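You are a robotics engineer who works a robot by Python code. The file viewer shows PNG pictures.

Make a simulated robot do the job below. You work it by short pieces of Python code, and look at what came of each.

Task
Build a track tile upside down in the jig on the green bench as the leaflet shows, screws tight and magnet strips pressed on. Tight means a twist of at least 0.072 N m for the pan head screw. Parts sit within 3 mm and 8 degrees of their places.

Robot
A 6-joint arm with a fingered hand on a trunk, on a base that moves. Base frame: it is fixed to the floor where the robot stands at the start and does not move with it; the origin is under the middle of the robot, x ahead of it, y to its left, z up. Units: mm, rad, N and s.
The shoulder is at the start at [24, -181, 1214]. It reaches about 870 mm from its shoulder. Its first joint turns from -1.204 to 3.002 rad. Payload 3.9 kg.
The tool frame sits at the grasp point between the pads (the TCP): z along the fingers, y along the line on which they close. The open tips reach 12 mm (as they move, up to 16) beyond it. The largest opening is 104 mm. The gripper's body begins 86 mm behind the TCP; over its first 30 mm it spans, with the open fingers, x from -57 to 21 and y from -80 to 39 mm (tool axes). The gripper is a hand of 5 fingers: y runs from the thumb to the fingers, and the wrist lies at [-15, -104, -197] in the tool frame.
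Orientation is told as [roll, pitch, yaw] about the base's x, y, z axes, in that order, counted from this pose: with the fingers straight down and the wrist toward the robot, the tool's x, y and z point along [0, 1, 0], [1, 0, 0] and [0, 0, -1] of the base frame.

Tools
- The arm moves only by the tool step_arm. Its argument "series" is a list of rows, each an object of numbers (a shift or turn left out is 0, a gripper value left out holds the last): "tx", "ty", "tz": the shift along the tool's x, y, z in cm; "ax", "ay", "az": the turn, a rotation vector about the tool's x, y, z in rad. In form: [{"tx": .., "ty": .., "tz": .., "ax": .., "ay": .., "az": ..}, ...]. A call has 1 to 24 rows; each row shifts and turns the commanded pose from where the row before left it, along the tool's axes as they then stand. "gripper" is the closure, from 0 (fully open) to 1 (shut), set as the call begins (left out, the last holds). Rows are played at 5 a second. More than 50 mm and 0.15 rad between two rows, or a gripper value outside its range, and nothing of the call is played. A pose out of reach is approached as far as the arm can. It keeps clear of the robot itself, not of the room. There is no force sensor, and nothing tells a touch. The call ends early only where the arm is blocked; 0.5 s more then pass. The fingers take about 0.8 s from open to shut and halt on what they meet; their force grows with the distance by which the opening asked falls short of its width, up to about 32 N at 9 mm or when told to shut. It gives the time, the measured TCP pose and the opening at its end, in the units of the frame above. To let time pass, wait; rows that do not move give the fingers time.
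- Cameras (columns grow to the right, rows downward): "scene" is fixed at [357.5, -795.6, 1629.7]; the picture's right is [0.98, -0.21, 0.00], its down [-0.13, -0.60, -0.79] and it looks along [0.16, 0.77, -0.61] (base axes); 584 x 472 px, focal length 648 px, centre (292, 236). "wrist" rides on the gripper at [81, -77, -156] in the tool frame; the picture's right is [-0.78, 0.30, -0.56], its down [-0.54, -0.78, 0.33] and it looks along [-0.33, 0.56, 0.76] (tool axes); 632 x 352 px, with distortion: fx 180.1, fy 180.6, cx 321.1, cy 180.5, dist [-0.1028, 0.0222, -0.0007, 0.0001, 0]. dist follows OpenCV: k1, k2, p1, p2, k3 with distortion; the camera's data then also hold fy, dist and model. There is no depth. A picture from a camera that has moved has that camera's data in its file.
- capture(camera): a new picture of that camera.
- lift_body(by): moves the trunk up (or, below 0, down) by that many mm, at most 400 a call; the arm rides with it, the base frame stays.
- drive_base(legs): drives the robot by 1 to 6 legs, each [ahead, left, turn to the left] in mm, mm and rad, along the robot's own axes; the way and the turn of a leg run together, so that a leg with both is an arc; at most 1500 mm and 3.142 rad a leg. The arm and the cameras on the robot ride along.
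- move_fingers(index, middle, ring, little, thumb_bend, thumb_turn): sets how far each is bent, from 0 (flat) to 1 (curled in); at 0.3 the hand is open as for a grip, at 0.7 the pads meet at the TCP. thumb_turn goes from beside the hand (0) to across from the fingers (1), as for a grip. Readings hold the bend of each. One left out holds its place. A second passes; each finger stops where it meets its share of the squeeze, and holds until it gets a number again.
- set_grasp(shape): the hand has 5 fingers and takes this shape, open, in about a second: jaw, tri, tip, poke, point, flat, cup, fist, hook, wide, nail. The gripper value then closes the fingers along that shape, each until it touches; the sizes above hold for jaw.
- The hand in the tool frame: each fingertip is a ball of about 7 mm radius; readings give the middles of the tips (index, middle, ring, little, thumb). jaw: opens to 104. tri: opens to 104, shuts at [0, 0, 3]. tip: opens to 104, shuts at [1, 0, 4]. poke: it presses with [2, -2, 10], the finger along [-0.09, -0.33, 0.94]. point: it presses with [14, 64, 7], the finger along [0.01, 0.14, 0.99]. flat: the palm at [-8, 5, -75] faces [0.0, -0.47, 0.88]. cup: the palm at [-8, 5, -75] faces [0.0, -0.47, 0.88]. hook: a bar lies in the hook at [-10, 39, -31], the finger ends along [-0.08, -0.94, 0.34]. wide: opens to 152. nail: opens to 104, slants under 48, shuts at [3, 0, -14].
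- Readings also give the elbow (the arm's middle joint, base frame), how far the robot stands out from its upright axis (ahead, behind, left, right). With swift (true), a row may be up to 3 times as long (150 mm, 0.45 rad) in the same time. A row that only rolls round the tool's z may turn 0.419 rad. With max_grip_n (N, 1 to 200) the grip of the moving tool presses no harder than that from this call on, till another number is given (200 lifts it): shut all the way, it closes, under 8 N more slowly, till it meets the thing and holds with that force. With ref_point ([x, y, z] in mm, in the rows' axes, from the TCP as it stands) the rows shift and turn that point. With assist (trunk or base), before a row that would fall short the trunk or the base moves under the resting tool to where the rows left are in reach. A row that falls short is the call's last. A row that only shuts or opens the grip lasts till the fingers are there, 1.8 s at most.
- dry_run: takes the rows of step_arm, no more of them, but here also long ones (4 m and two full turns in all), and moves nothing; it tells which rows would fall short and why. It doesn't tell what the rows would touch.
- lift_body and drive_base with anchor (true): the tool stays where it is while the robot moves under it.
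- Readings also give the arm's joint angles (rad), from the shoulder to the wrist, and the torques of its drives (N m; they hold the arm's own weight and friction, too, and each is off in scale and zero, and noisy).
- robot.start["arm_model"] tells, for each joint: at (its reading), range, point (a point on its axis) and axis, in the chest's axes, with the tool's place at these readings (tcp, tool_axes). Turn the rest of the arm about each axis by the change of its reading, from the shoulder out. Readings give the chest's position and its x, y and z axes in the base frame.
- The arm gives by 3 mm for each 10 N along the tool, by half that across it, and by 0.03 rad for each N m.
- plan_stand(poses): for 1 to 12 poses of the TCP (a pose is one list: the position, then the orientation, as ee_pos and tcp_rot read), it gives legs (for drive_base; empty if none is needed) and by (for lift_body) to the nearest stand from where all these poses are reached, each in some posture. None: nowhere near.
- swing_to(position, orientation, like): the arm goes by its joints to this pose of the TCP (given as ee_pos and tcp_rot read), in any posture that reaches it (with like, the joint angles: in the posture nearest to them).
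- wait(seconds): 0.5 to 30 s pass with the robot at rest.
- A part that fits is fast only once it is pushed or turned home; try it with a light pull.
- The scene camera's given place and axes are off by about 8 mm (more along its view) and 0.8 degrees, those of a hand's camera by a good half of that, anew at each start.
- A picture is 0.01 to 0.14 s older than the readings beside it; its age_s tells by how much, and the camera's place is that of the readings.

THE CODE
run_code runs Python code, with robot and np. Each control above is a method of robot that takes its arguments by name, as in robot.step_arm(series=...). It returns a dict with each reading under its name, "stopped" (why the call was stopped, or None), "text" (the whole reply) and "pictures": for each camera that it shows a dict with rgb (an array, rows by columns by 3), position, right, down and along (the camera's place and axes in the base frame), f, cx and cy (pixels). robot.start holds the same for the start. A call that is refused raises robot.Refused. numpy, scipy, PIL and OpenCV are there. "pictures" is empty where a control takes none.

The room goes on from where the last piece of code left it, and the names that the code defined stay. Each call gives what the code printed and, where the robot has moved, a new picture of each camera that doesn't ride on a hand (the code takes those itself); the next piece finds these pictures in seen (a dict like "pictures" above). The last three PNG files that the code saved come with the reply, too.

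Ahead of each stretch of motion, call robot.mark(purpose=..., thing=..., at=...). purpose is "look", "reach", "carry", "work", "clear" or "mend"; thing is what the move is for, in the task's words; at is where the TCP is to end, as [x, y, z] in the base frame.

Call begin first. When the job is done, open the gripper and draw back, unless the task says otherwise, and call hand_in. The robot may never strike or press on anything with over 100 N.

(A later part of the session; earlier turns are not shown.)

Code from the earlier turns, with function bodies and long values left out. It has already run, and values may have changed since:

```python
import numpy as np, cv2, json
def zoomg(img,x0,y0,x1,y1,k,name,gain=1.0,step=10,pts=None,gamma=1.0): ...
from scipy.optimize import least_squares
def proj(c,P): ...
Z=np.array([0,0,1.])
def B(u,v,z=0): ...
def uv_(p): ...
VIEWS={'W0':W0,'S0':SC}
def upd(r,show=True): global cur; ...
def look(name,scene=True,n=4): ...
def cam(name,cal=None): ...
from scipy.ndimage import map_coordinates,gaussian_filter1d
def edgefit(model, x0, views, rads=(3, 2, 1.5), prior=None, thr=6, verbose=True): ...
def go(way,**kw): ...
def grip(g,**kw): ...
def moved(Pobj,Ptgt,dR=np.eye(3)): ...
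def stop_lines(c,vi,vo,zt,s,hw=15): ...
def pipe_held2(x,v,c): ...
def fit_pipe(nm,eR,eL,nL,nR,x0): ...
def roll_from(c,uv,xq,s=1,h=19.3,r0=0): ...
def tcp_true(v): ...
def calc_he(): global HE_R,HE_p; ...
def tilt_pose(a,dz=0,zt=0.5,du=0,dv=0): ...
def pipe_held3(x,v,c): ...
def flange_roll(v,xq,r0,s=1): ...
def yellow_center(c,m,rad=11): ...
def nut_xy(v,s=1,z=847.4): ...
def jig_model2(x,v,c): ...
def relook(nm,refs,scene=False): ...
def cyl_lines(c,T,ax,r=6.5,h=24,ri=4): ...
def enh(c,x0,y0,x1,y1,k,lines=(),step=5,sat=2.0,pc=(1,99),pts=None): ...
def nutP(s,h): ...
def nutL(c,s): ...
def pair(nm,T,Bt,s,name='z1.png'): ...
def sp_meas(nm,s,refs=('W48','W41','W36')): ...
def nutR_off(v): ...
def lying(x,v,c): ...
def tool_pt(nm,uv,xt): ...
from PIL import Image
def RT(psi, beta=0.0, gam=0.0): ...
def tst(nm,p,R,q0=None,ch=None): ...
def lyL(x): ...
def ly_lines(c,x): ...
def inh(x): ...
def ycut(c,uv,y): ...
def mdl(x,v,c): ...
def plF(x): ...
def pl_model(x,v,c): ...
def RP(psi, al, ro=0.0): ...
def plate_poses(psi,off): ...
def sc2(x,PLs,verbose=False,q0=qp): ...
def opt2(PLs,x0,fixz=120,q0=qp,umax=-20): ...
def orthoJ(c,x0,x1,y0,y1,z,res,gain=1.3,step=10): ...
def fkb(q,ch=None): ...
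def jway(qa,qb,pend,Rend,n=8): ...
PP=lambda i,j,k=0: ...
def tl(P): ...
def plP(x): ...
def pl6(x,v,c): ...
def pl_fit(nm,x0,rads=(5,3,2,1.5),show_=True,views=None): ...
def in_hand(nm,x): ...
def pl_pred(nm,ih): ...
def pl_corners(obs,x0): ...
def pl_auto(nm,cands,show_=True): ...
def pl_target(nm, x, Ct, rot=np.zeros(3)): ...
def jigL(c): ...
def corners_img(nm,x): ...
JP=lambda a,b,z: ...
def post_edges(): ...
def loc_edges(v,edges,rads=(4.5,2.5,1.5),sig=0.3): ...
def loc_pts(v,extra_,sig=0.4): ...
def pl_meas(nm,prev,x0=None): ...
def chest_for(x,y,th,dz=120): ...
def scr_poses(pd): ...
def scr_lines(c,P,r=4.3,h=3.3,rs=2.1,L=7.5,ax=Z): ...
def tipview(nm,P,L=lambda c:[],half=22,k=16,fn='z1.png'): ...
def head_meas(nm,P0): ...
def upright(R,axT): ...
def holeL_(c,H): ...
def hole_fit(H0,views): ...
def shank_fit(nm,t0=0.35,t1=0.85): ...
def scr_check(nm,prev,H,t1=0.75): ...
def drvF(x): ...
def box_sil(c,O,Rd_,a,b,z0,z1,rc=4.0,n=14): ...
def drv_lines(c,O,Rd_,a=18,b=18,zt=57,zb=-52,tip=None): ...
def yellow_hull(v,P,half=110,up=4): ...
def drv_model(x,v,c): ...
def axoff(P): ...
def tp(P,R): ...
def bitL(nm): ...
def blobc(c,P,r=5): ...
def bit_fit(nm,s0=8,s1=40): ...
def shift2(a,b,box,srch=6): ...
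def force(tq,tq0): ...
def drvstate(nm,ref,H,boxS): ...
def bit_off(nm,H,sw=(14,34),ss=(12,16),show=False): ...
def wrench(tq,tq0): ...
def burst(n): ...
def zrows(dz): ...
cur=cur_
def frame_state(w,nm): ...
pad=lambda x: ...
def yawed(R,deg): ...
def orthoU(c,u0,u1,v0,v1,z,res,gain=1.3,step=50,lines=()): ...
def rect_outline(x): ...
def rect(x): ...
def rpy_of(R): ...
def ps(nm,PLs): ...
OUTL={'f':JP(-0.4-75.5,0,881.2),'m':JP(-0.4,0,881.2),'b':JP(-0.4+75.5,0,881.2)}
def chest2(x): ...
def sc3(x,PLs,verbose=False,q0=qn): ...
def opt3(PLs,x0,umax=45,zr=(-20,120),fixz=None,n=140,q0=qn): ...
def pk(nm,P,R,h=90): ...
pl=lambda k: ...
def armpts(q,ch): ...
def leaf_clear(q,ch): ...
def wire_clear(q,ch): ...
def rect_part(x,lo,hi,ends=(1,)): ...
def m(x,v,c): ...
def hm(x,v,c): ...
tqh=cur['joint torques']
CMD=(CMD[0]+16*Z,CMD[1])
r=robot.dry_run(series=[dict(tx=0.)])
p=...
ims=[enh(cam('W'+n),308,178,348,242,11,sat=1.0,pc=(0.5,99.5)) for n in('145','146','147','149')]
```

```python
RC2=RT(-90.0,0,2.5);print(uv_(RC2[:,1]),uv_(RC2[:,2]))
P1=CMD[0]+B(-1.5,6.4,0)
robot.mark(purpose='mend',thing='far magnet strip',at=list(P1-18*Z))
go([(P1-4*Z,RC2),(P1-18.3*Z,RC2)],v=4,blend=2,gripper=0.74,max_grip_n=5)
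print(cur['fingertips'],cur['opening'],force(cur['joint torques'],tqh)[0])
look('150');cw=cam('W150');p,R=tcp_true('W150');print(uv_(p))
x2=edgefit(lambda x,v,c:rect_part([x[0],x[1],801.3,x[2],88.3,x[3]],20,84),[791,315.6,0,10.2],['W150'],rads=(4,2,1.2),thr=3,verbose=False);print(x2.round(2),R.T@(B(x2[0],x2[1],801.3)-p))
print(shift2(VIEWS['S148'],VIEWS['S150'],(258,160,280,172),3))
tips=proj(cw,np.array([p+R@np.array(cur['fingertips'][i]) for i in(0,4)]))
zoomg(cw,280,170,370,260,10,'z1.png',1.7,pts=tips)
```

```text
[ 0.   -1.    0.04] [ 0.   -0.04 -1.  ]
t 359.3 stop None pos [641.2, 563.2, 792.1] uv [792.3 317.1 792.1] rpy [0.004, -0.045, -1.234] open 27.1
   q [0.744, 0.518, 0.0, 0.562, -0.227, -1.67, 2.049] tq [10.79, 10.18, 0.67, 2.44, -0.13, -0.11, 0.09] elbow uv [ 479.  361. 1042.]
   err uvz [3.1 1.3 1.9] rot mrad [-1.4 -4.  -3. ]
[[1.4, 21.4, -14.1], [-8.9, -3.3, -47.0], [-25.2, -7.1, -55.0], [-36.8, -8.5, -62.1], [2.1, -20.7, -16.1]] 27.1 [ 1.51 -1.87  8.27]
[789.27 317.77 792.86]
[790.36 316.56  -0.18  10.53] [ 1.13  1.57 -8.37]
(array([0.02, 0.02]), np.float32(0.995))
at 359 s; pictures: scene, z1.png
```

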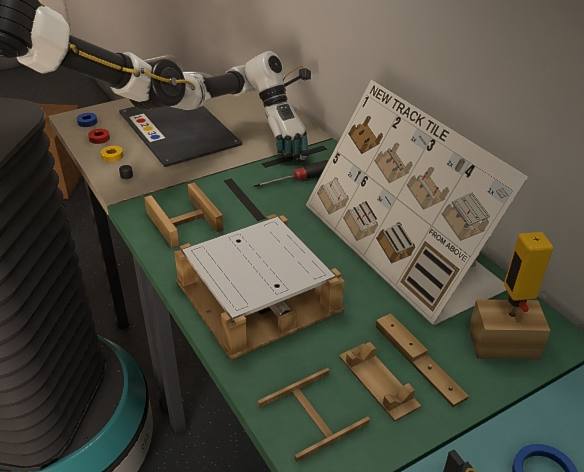

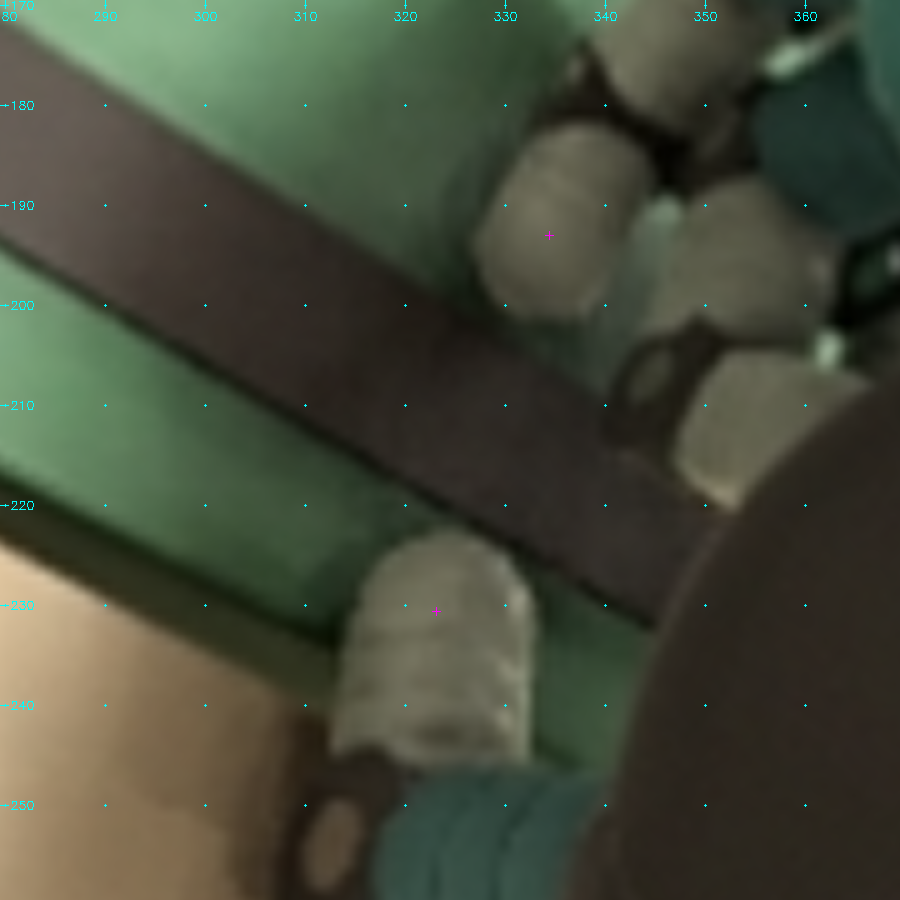

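```python
r=grip(1.0,max_grip_n=5,n=1)
print(cur['fingertips'],cur['opening'],force(cur['joint torques'],tqh)[0])
look('151');cw=cam('W151');p,R=tcp_true('W151');print(uv_(p))
x2=edgefit(lambda x,v,c:rect_part([x[0],x[1],801.3,x[2],88.3,x[3]],20,84),[791,315.6,0,10.2],['W151'],rads=(4,2,1.2),thr=3,verbose=False);print(x2.round(2),R.T@(B(x2[0],x2[1],801.3)-p))
print(shift2(VIEWS['S148'],VIEWS['S151'],(258,160,280,172),3),shift2(VIEWS['S148'],VIEWS['S151'],(314,143,329,153),3))
tips=proj(cw,np.array([p+R@np.array(cur['fingertips'][i]) for i in(0,4)]))
zoomg(cw,230,145,370,260,8,'z1.png',1.7,pts=tips)
```

```text
t 360.1 stop None pos [639.9, 565.1, 792.9] uv [791.7 319.4 792.9] rpy [0.006, -0.043, -1.233] open 17.3
   q [0.745, 0.518, 0.0, 0.562, -0.227, -1.669, 2.047] tq [10.26, 10.52, 0.86, 2.3, -0.36, -0.11, 0.12] elbow uv [ 479.  361. 1042.]
   tips [[2.5, 13.6, -14.1], [-8.9, -3.3, -47.0], [-25.2, -7.1, -55.0], [-36.8, -8.5, -62.1], [1.5, -17.5, -16.3]] [0.73, 0.93, 0.95, 0.96, 0.5, 1.0]
[[2.5, 13.6, -14.1], [-8.9, -3.3, -47.0], [-25.2, -7.1, -55.0], [-36.8, -8.5, -62.1], [1.5, -17.5, -16.3]] 17.3 [ 1.2  -1.02  8.84]
[789.04 316.29 792.62]
[790.18 319.08  -0.03  10.49] [ 1.17 -2.42 -8.79]
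(array([-0.33, -0.61]), np.float32(0.97)) (array([-0.51, -0.6 ]), np.float32(0.931))
at 360 s; pictures: scene, z1.png
```

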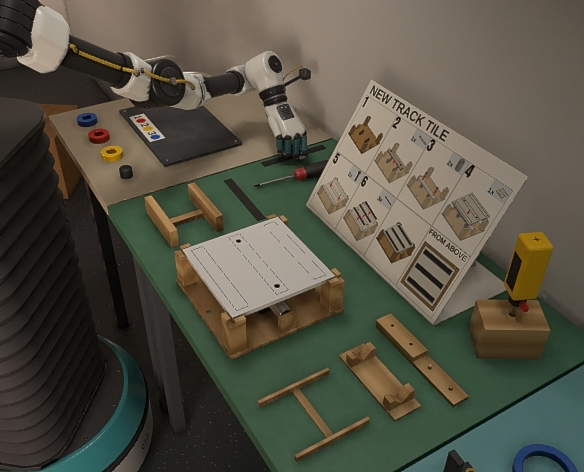

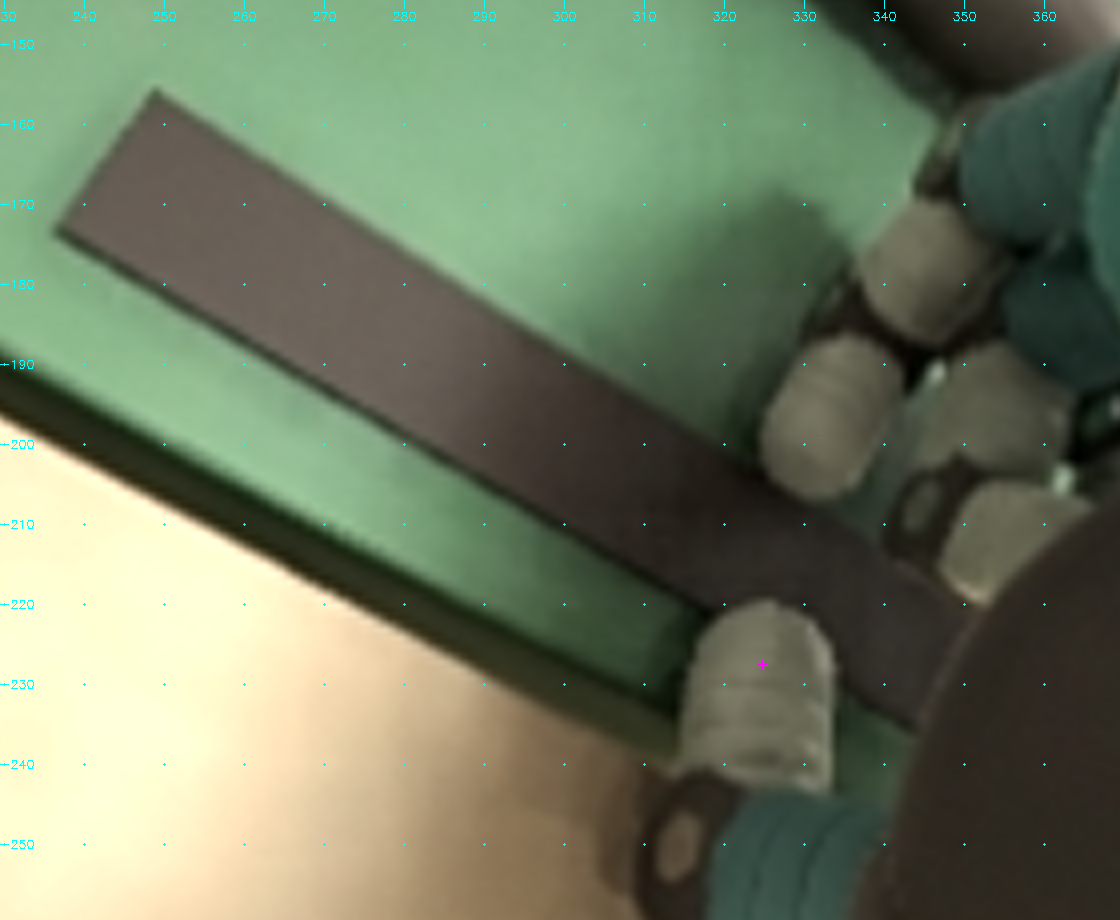

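```python
r=robot.step_arm(series=zrows([8,8]));upd(r);CMD=(CMD[0]+16*Z,CMD[1])
print(cur['fingertips'],cur['opening'])
look('152');cw=cam('W152');p,R=tcp_true('W152');print(uv_(p))
zoomg(VIEWS['W152'],220,140,370,260,8,'z1.png',1.7)
zoomg(VIEWS['S152'],255,120,335,185,12,'z2.png',1.6)
```

```text
t 361.0 stop None pos [638.9, 560.7, 804.6] uv [789.3 315.5 804.6] rpy [0.002, -0.048, -1.231] open 8.6
   q [0.709, 0.532, 0.0, 0.661, -0.208, -1.738, 2.03] tq [14.37, 13.06, 0.86, 4.2, -2.01, -0.28, 0.17] elbow uv [ 474.  355. 1034.]
[[4.6, 9.5, -13.7], [-9.2, -2.9, -52.3], [-25.6, -6.7, -59.5], [-35.6, -8.7, -64.9], [2.9, -13.7, -16.0]] 8.6
[789.02 314.52 805.3 ]
at 361 s; pictures: scene, z1.png, z2.png
```

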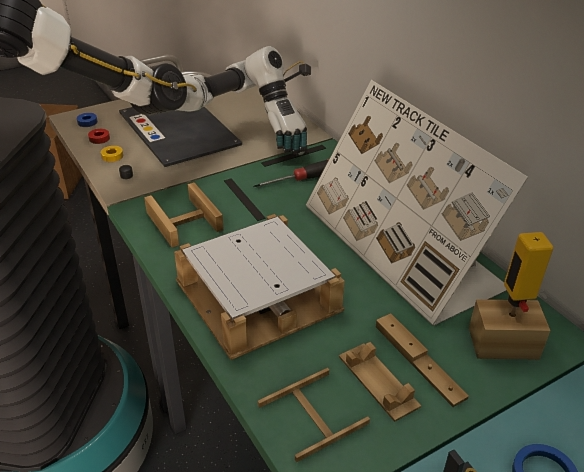

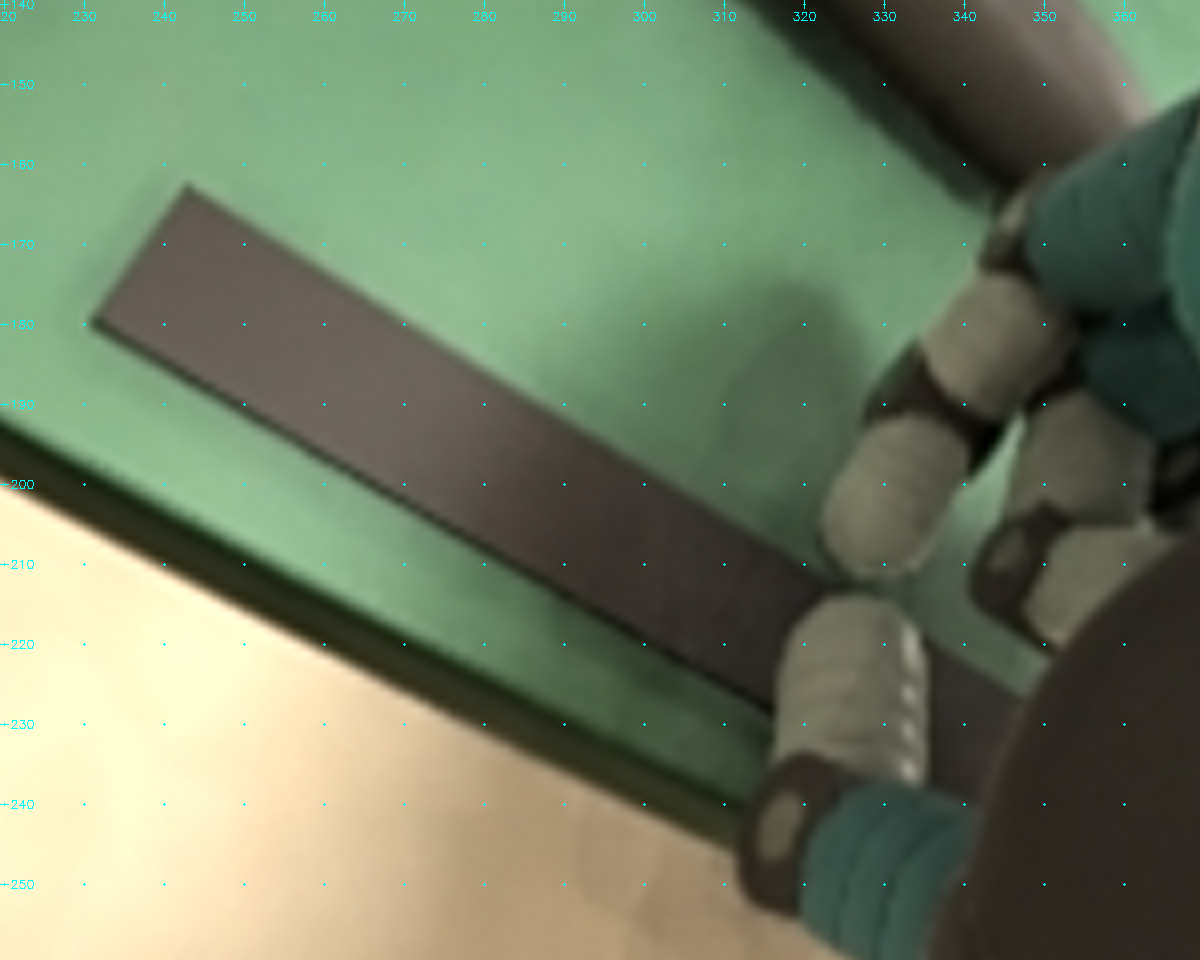

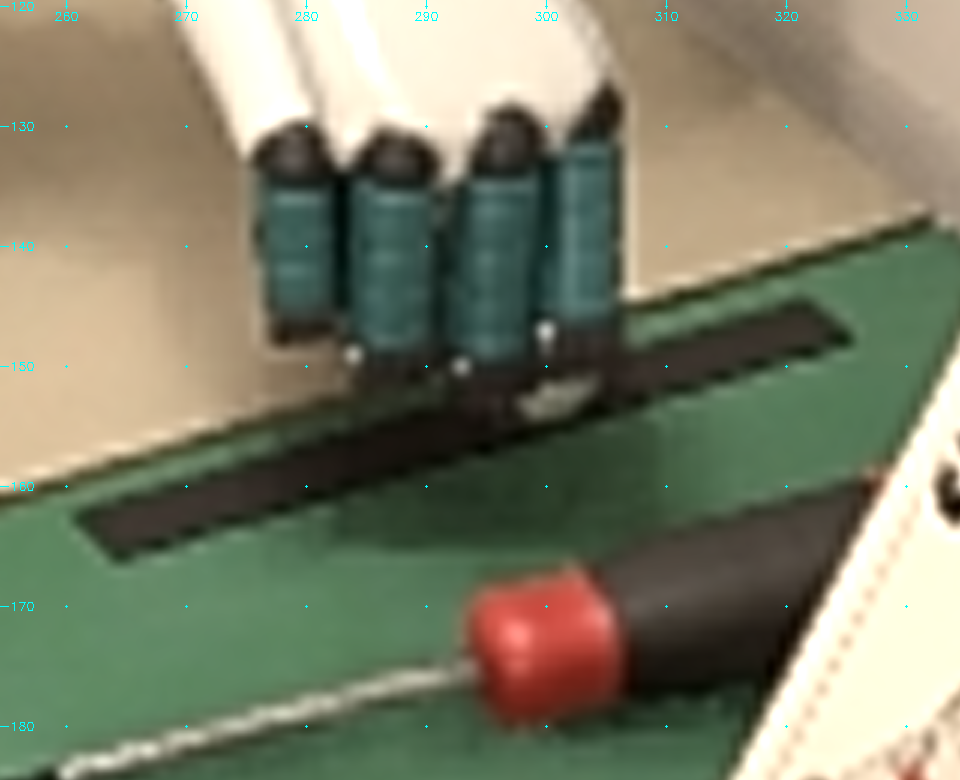

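```python
for i in range(2):
    r=robot.wait(seconds=0.5);upd(r);print(cur['fingertips'],cur['opening'],cur['bend'])
look('153');cw=cam('W153');p,R=tcp_true('W153')
x2=edgefit(lambda x,v,c:rect_part([x[0],x[1],801.3,x[2],88.3,x[3]],20,84),[790,319,0,10.2],['W153'],rads=(4,2,1.2),thr=3,verbose=False);print(x2.round(2),R.T@(B(x2[0],x2[1],801.3)-p))
print(shift2(VIEWS['S151'],VIEWS['S153'],(258,160,280,172),3),shift2(VIEWS['S151'],VIEWS['S153'],(314,143,329,153),3))
ims=[enh(cam('W'+n),308,185,348,240,14,sat=1.0,pc=(0.5,99.5)) for n in('152','153')]
Image.fromarray(np.concatenate(ims,1)).save('z1.png')
a=enh(cam('W144'),285,255,325,295,14,sat=1.0,pc=(0.5,99.5));b=enh(cam('W144'),322,155,362,195,14,sat=1.0,pc=(0.5,99.5));c=enh(cam('S144'),280,85,320,125,14,sat=1.0,pc=(0.5,99.5))
Image.fromarray(np.concatenate([a,b,c],1)).save('z2.png')
```

```text
t 361.7 stop None pos [639.9, 561.1, 805.6] uv [790.4 315.6 805.6] rpy [0.002, -0.048, -1.231] open 0.0
   q [0.709, 0.532, 0.0, 0.661, -0.208, -1.738, 2.03] tq [13.89, 13.09, 0.89, 4.01, -1.93, -0.31, 0.18] elbow uv [ 475.  353. 1038.]
[[5.1, 4.6, -13.0], [-9.3, -4.7, -46.5], [-25.4, -6.8, -54.8], [-36.0, -8.1, -62.9], [1.7, -7.5, -14.4]] 0.0 [0.76, 0.93, 0.95, 0.96, 0.51, 1.0]
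t 362.2 stop None pos [639.8, 561.2, 805.5] uv [790.3 315.7 805.5] rpy [0.002, -0.048, -1.231] open 0.0
   q [0.709, 0.532, 0.0, 0.661, -0.208, -1.738, 2.03] tq [14.06, 13.28, 0.74, 4.34, -1.91, -0.37, 0.15] elbow uv [ 475.  353. 1038.]
[[5.2, 4.0, -13.5], [-9.5, -4.2, -49.9], [-25.0, -6.9, -58.6], [-35.5, -7.6, -64.7], [2.7, -7.0, -16.0]] 0.0 [0.76, 0.95, 0.97, 0.98, 0.5, 1.0]
[791.46 318.97  -0.04  10.49] [ 2.51 -4.36  3.86]
(array([ 0.  , -0.05]), np.float32(0.998)) (array([0.01, 0.02]), np.float32(0.998))
at 362 s; pictures: scene, z1.png, z2.png
```

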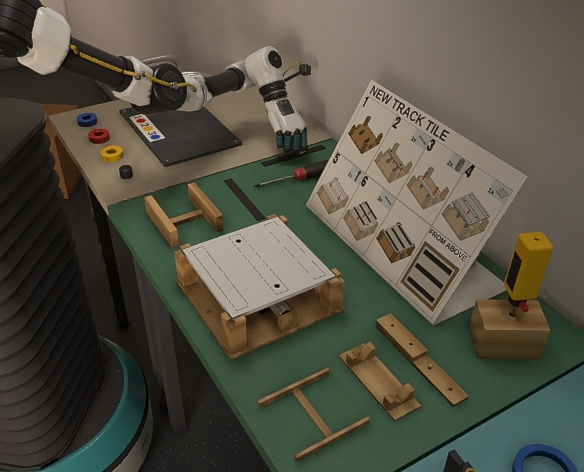

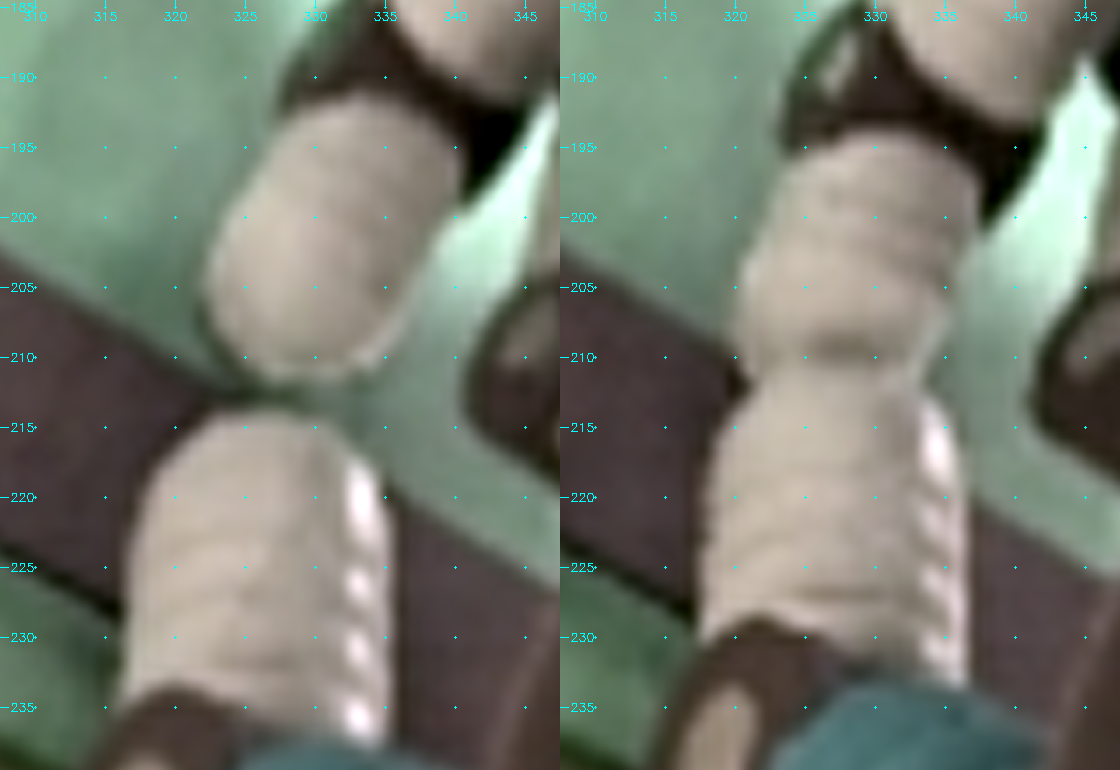

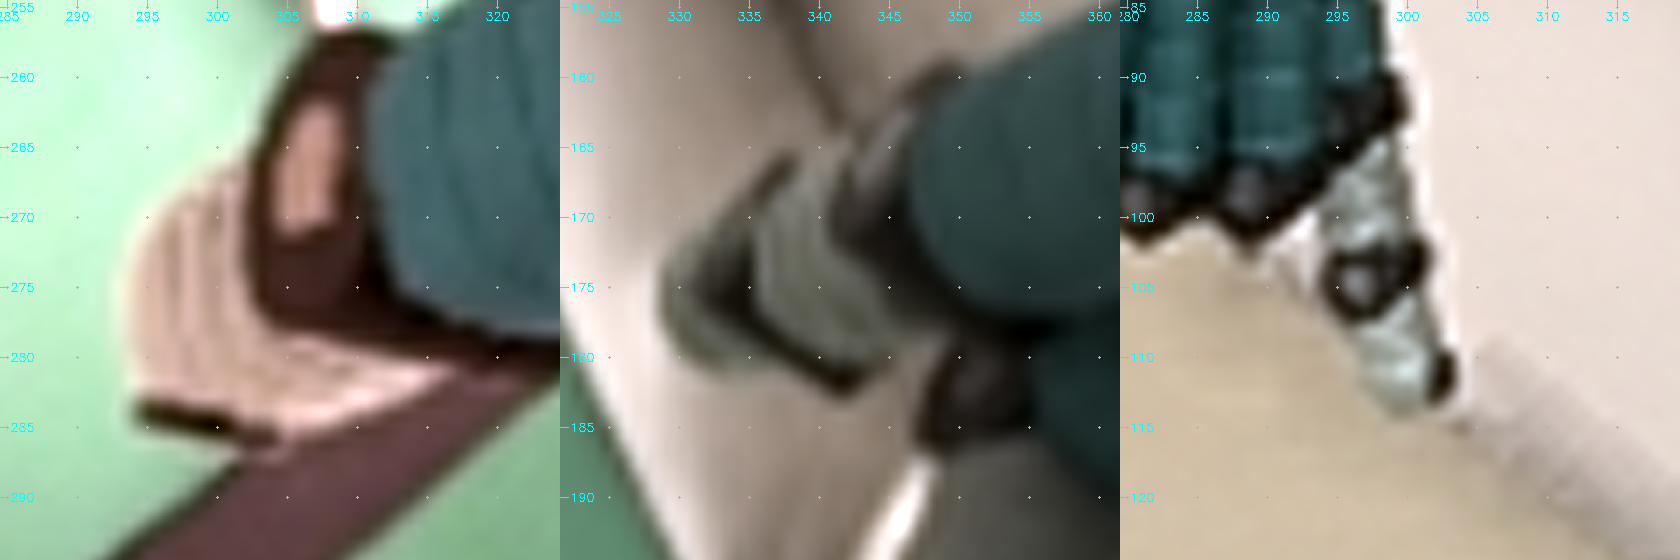

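```python
P1=CMD[0]+B(0.3,1.7,0);print(uv_(CMD[0]))
go([(P1-2*Z,RC2),(P1-14.9*Z,RC2)],v=3.5,blend=1,gripper=0.765,max_grip_n=5)
print(cur['fingertips'],cur['opening'],force(cur['joint torques'],tqh)[0])
def stripchk(nm,v0=319,lo=20):
    look(nm);cw=cam('W'+nm);p,R=tcp_true('W'+nm)
    x2=edgefit(lambda x,v,c:rect_part([x[0],x[1],801.3,x[2],88.3,x[3]],lo,84),[790.5,v0,0,10.2],['W'+nm],rads=(4,2,1.2),thr=3,verbose=False);print(nm,uv_(p),x2.round(2),R.T@(B(x2[0],x2[1],801.3)-p))
    print(shift2(VIEWS['S153'],VIEWS['S'+nm],(257,159,279,171),3),shift2(VIEWS['S153'],VIEWS['S'+nm],(313,142,328,152),3))
    return R.T@(B(x2[0],x2[1],801.3)-p)
s=stripchk('154')
if abs(s[1]+1.5)<3.5:
    r=grip(1.0,max_grip_n=5,n=6)
    for i in range(2):
        r=robot.wait(seconds=0.5);upd(r,False);print(cur['fingertips'][0],cur['fingertips'][4],cur['opening'],force(cur['joint torques'],tqh)[0])
    stripchk('155')
    ims=[enh(cam('W'+n),300,180,350,245,12,sat=1.0,pc=(0.5,99.5)) for n in('154','155')]
    Image.fromarray(np.concatenate(ims,1)).save('z1.png')
```

```text
[789.2 315.8 806.2]
t 364.0 stop None pos [640.2, 566.4, 793.2] uv [792.4 320.5 793.2] rpy [0.004, -0.043, -1.232] open 24.5
   q [0.759, 0.515, 0.0, 0.543, -0.234, -1.663, 2.047] tq [12.53, 12.25, 0.99, 3.04, -1.15, -0.13, 0.09] elbow uv [ 476.  365. 1048.]
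   err uvz [2.9 3.  1.9] rot mrad [ 0.6 -4.  -1. ]
[[2.2, 19.4, -13.3], [-8.5, -4.8, -47.4], [-25.0, -7.4, -56.4], [-35.7, -9.0, -62.3], [1.2, -19.5, -15.7]] 24.5 [ 0.8  -1.04  3.94]
154 [790.23 319.77 794.5 ] [790.43 319.2   -0.12  10.64] [ 0.22  0.87 -6.76]
(array([0.  , 0.01]), np.float32(0.999)) (array([-0.03, -0.03]), np.float32(0.999))
t 365.8 stop None pos [638.8, 565.5, 792.8] uv [790.8 320.1 792.8] rpy [0.004, -0.045, -1.231] open 16.5
   q [0.759, 0.515, 0.0, 0.541, -0.236, -1.662, 2.047] tq [12.64, 10.85, 0.93, 3.51, -1.03, -0.12, 0.15] elbow uv [ 476.  365. 1048.]
   tips [[3.3, 15.2, -13.7], [-9.1, -3.4, -55.2], [-24.8, -7.0, -63.2], [-36.0, -8.7, -67.2], [1.8, -15.3, -15.9]] [0.73, 0.98, 1.0, 1.0, 0.5, 1.0]
[3.3, 15.2, -13.7] [1.8, -15.3, -15.9] 16.5 [ 1.52 -2.78  3.97]
[3.3, 15.2, -13.7] [1.8, -15.3, -15.9] 16.5 [ 1.73 -3.1   3.91]
155 [790.37 319.07 794.35] [790.34 319.26  -0.11  10.64] [-0.01  0.12 -6.95]
(array([-0.02,  0.  ]), np.float32(0.999)) (array([-0.04, -0.02]), np.float32(0.999))
at 367 s; pictures: scene, z1.png
```

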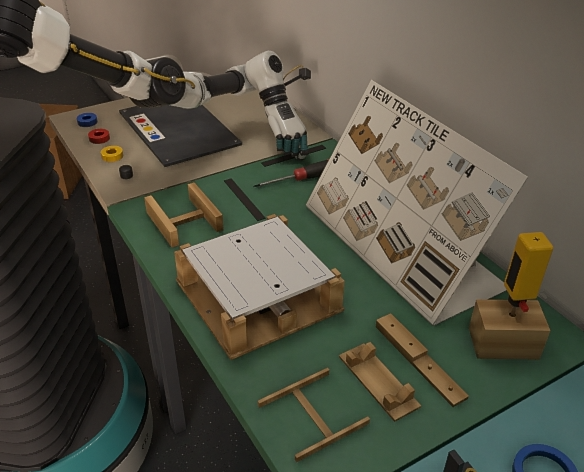

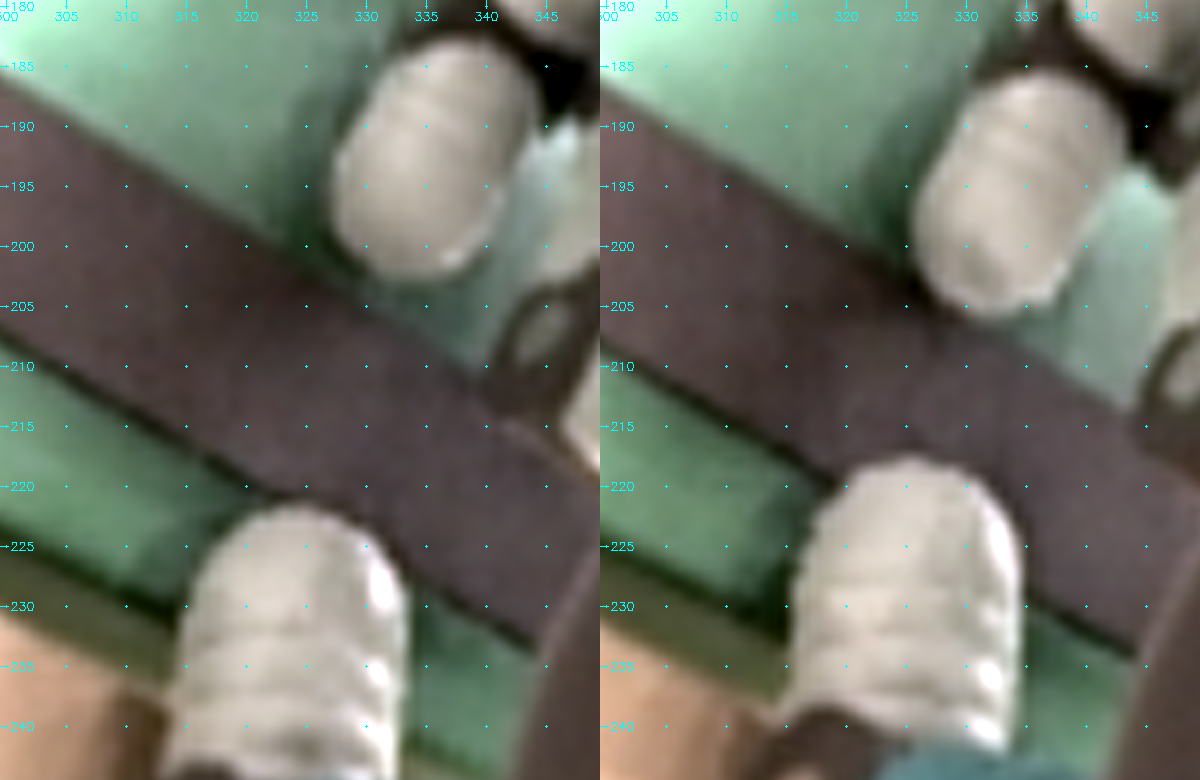

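```python
robot.mark(purpose='carry',thing='far magnet strip',at=list(OUTL['b']))
r=robot.step_arm(series=zrows([6,8,0]));upd(r);CMD=(CMD[0]+14*Z,CMD[1])
print(cur['fingertips'],cur['opening'])
stripchk('156')
zoomg(VIEWS['W156'],220,140,370,260,8,'z1.png',1.7)
zoomg(VIEWS['S156'],255,120,335,185,12,'z2.png',1.6)
```

```text
t 367.9 stop None pos [638.7, 564.6, 805.5] uv [790.4 319.3 805.5] rpy [0.0, -0.046, -1.231] open 5.1
   q [0.728, 0.527, 0.0, 0.632, -0.218, -1.724, 2.032] tq [13.76, 13.04, 0.83, 4.65, -1.84, -0.46, 0.17] elbow uv [ 474.  358. 1038.]
[[4.2, 8.3, -13.6], [-9.1, -4.5, -46.5], [-25.4, -7.0, -54.9], [-36.9, -6.2, -61.8], [3.1, -10.9, -15.3]] 5.1
156 [790.   317.37 804.17] [790.63 319.72   0.03  10.45] [ 0.63 -2.48  2.75]
(array([ 0.02, -0.  ]), np.float32(1.0)) (array([-0.01,  0.  ]), np.float32(1.0))
at 368 s; pictures: scene, z1.png, z2.png
```

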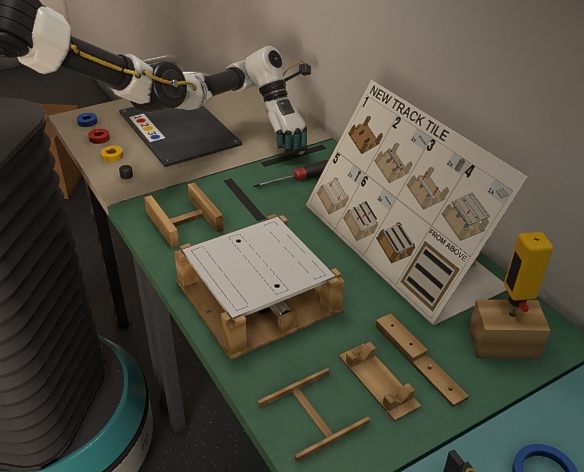

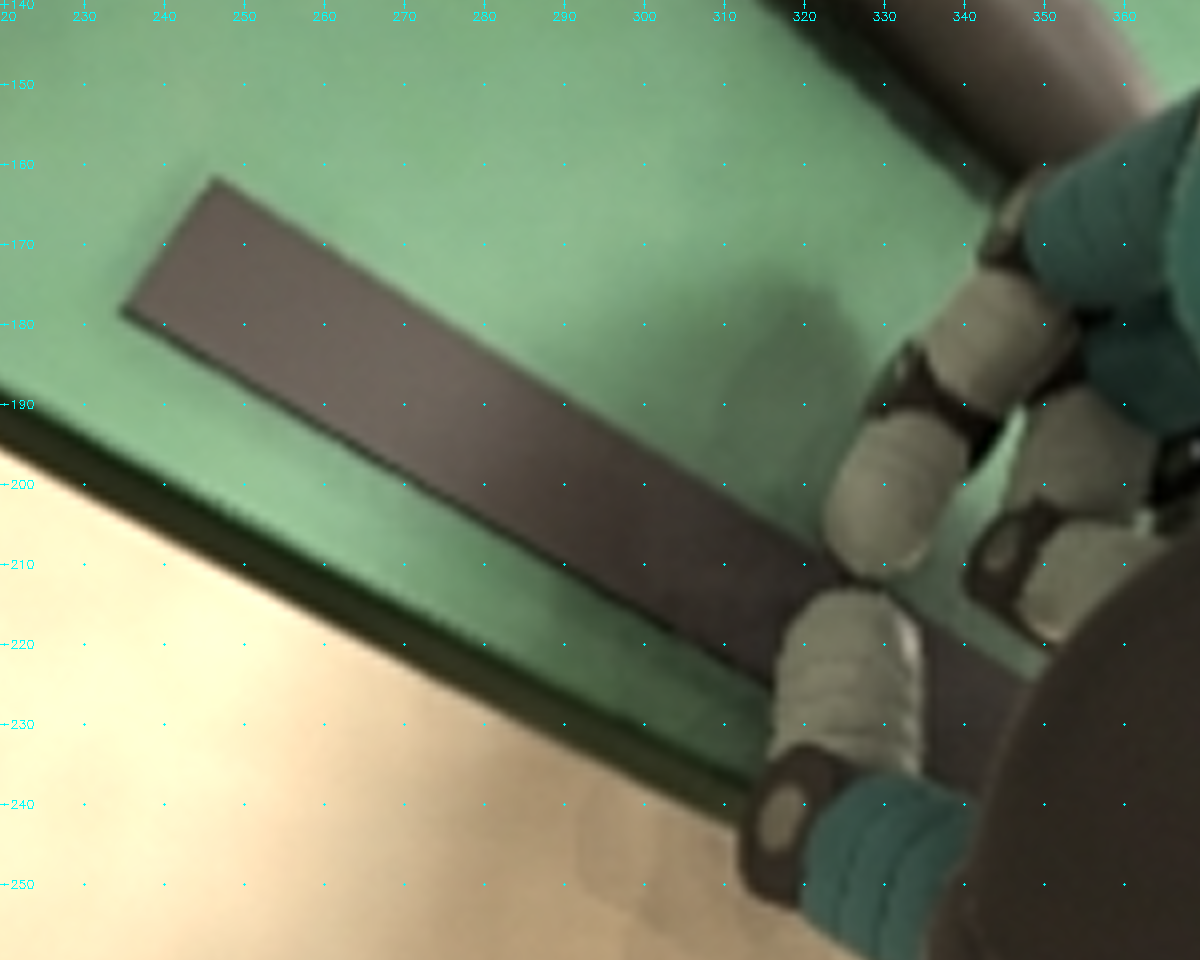

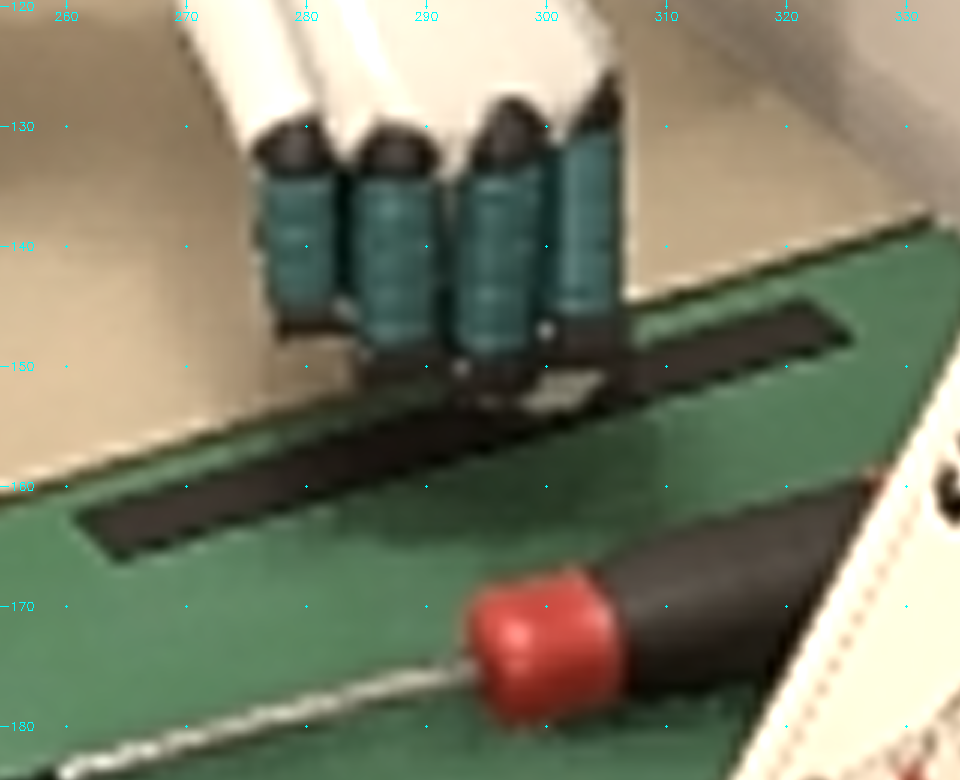

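```python
robot.mark(purpose='mend',thing='far magnet strip',at=list(CMD[0]-14*Z))
r=grip(0.765,max_grip_n=5,n=3)
look('157')
def fcmp(a,b):
    out=[]
    for nm,bx in(('idxDIP',(334,172,352,186)),('idxPIP',(346,150,364,172)),('thIP',(305,242,324,266))):
        out.append((nm,shift2(VIEWS['W'+a],VIEWS['W'+b],bx,4)))
    print(a,b,out)
def tipfit(nm,k,p0=None):
    c=cam('W'+nm);p,R=tcp_true('W'+nm);t=np.array(VIEWS['W'+nm]['read']['fingertips'][k]);m=proj(c,p+R@t)[0]
    a=np.asarray(c['rgb'],float);f=cv2.GaussianBlur((a[...,0]+a[...,2]).astype(np.float32),(0,0),0.5)
    angs=np.radians(np.arange(20,200,8) if k==0 else np.arange(185,356,8));P=[]
    for it in range(3):
        P=[]
        for th in angs:
            rr=np.arange(4,13,0.1);v=map_coordinates(f,[m[1]+rr*np.sin(th),m[0]+rr*np.cos(th)],order=3);j=np.argmin(np.gradient(v));P.append(m+rr[j]*np.array([np.cos(th),np.sin(th)]))
        P=np.array(P);r0=7.0 if k==0 else 9.0
        m=least_squares(lambda x:np.linalg.norm(P-x,axis=1)-r0,m,loss='soft_l1',f_scale=0.3).x
    return m.round(2),(m-proj(c,p+R@t)[0]).round(2)
fcmp('157','154');fcmp('145','146')
for n in('145','146','150','157','154','155','156'): print(n,tipfit(n,0),tipfit(n,4),VIEWS['W'+n]['read']['fingertips'][0],VIEWS['W'+n]['read']['fingertips'][4])
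ims=[enh(cam('W'+n),300,165,355,270,9,sat=1.0,pc=(0.5,99.5)) for n in('157','154','155')]
Image.fromarray(np.concatenate(ims,1)).save('z1.png')
```

```text
t 369.1 stop None pos [638.5, 564.6, 805.5] uv [790.2 319.3 805.5] rpy [0.0, -0.046, -1.231] open 24.1
   q [0.726, 0.527, 0.0, 0.634, -0.218, -1.726, 2.032] tq [14.12, 13.29, 0.93, 4.33, -1.89, -0.35, 0.14] elbow uv [ 474.  358. 1038.]
   tips [[2.6, 18.8, -12.9], [-9.1, -4.5, -46.5], [-25.4, -7.0, -54.9], [-37.0, -7.9, -60.3], [2.6, -20.1, -15.6]] [0.71, 0.93, 0.95, 0.96, 0.5, 1.0]
157 154 [('idxDIP', (array([ 0.36, -0.15]), np.float32(0.909))), ('idxPIP', (array([2.36, 2.17]), np.float32(0.544))), ('thIP', (array([-1.02, -0.01]), np.float32(0.745)))]
145 146 [('idxDIP', (array([0.13, 0.1 ]), np.float32(0.959))), ('idxPIP', (array([4.41, 2.11]), np.float32(0.337))), ('thIP', (array([-0.4,  0.5]), np.float32(0.773)))]
145 (array([335.85, 194.15]), array([1.41, 2.88])) (array([322.44, 234.72]), array([0.43, 1.56])) [2.2, 22.9, -14.6] [1.9, -23.0, -15.2]
146 (array([335.41, 192.85]), array([0.97, 1.59])) (array([322.56, 234.87]), array([0.55, 1.72])) [2.2, 22.9, -14.6] [1.9, -23.0, -15.2]
150 (array([334.12, 194.69]), array([-0.24,  1.7 ])) (array([324.01, 231.85]), array([0.86, 1.29])) [1.4, 21.4, -14.1] [2.1, -20.7, -16.1]
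157 (array([334.76, 196.38]), array([2.64, 1.56])) (array([323.77, 231.28]), array([1.17, 1.52])) [2.6, 18.8, -12.9] [2.6, -20.1, -15.6]
154 (array([334.11, 195.77]), array([1.31, 1.35])) (array([324.29, 231.05]), array([0.24, 1.23])) [2.2, 19.4, -13.3] [1.2, -19.5, -15.7]
155 (array([332.47, 198.72]), array([1.33, 1.52])) (array([325.5 , 226.99]), array([0.51, 1.74])) [3.3, 15.2, -13.7] [1.8, -15.3, -15.9]
156 (array([329.61, 204.65]), array([1.07, 2.05])) (array([326.03, 222.3 ]), array([1.16, 1.93])) [4.2, 8.3, -13.6] [3.1, -10.9, -15.3]
at 369 s; pictures: scene, z1.png
```

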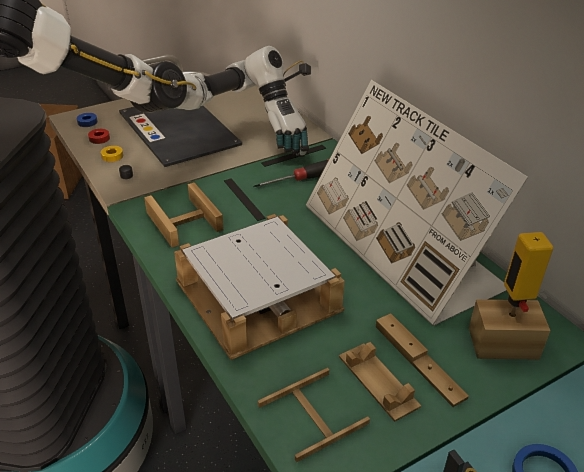

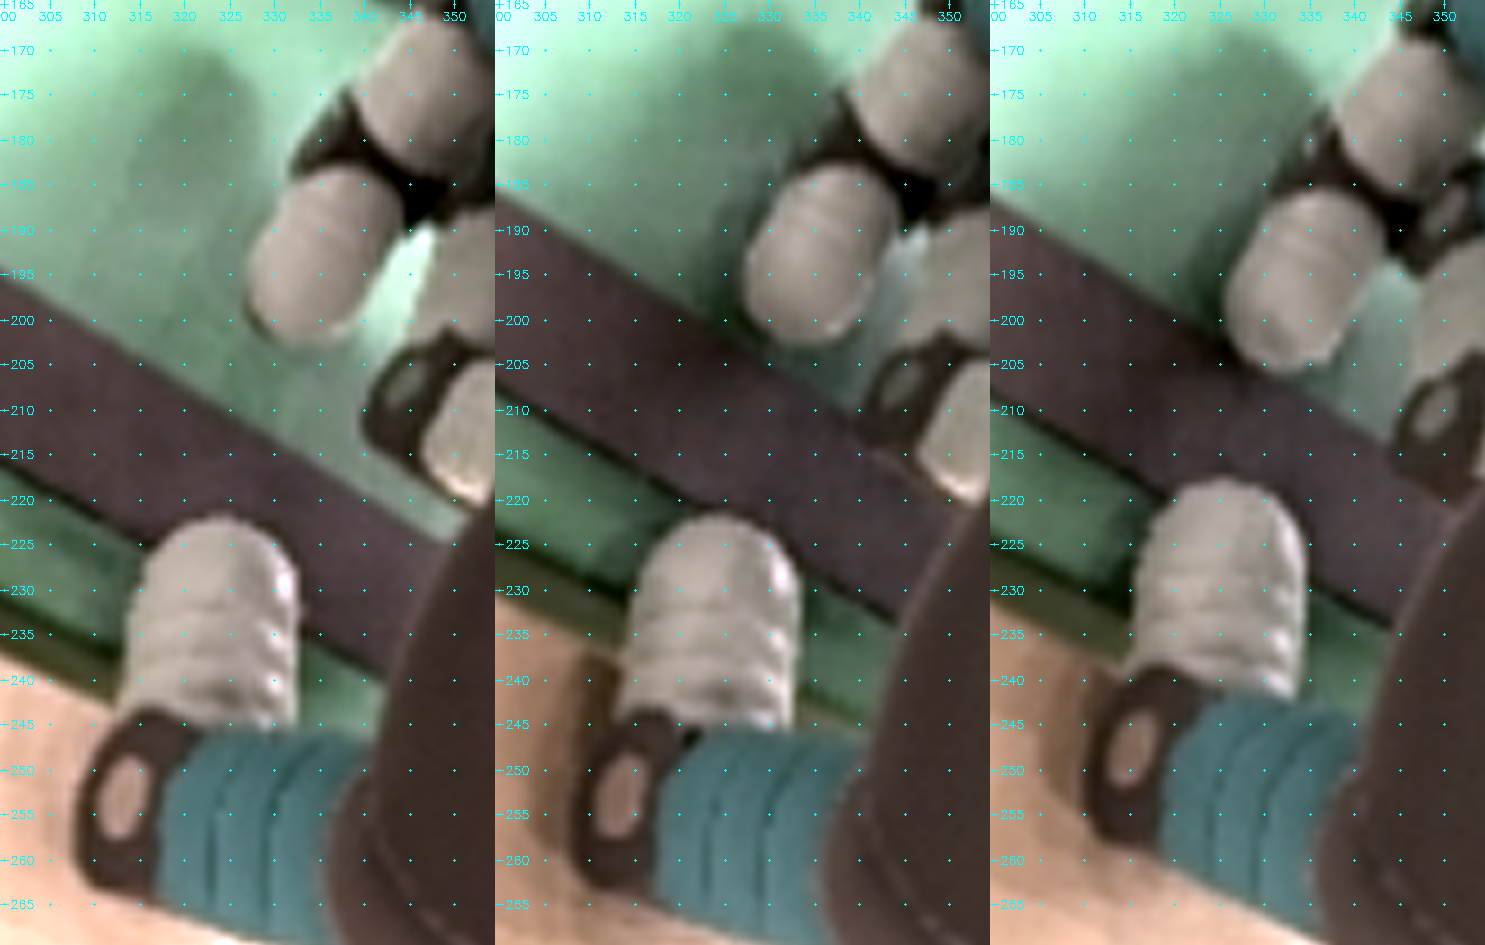

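```python
RC3=RT(-90.0,0,1.2)
P1=CMD[0]+B(0,0.2,0)
go([(P1-4*Z,RC3),(P1-15.0*Z,RC3)],v=4,blend=1)
print(cur['fingertips'],cur['opening'],force(cur['joint torques'],tqh)[0])
s=stripchk('158')
if abs(s[1])<3.2:
    r=grip(1.0,max_grip_n=16,n=6)
    print(force(cur['joint torques'],tqh)[0])
    stripchk('159')
    ims=[enh(cam('W'+n),300,165,355,270,9,sat=1.0,pc=(0.5,99.5)) for n in('157','158','159')]
    Image.fromarray(np.concatenate(ims,1)).save('z1.png')
    zoomg(VIEWS['W159'],220,140,370,260,8,'z2.png',1.7)
```

```text
t 370.5 stop None pos [639.5, 563.2, 792.2] uv [790.7 317.7 792.2] rpy [0.004, -0.022, -1.235] open 24.4
   q [0.735, 0.525, 0.0, 0.586, -0.199, -1.674, 2.044] tq [12.38, 9.79, 0.93, 3.04, -0.8, 0.17, 0.17] elbow uv [ 479.  357. 1044.]
   err uvz [ 1.2 -0.   1.9] rot mrad [-1.1 -4.  -4.1]
[[2.0, 18.9, -13.6], [-9.1, -4.5, -46.5], [-25.4, -7.0, -54.9], [-37.0, -7.9, -60.3], [1.2, -19.8, -15.5]] 24.4 [ 1.   -3.59  6.32]
158 [789.9  318.14 792.65] [790.57 319.8   -0.02  10.5 ] [ 0.69 -1.47 -8.68]
(array([0.01, 0.02]), np.float32(0.998)) (array([-0.04, -0.03]), np.float32(0.999))
t 372.3 stop None pos [640.0, 563.5, 792.4] uv [791.3 317.8 792.4] rpy [0.006, -0.023, -1.232] open 15.9
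   q [0.735, 0.525, 0.0, 0.586, -0.199, -1.672, 2.044] tq [11.06, 9.81, 0.96, 2.51, -0.19, -0.11, 0.08] elbow uv [ 474.  359. 1043.]
   tips [[2.9, 15.5, -14.3], [-9.2, -3.9, -55.2], [-25.6, -6.9, -63.5], [-36.4, -8.4, -67.8], [2.0, -15.5, -15.0]] [0.73, 0.98, 1.0, 1.0, 0.5, 1.0]
[ 1.76 -2.48  7.96]
159 [790.85 317.8  792.99] [790.91 319.25  -0.04  10.56] [ 0.12 -1.27 -8.34]
(array([-0.05, -0.01]), np.float32(0.998)) (array([-0.05, -0.01]), np.float32(0.999))
at 372 s; pictures: scene, z1.png, z2.png
```

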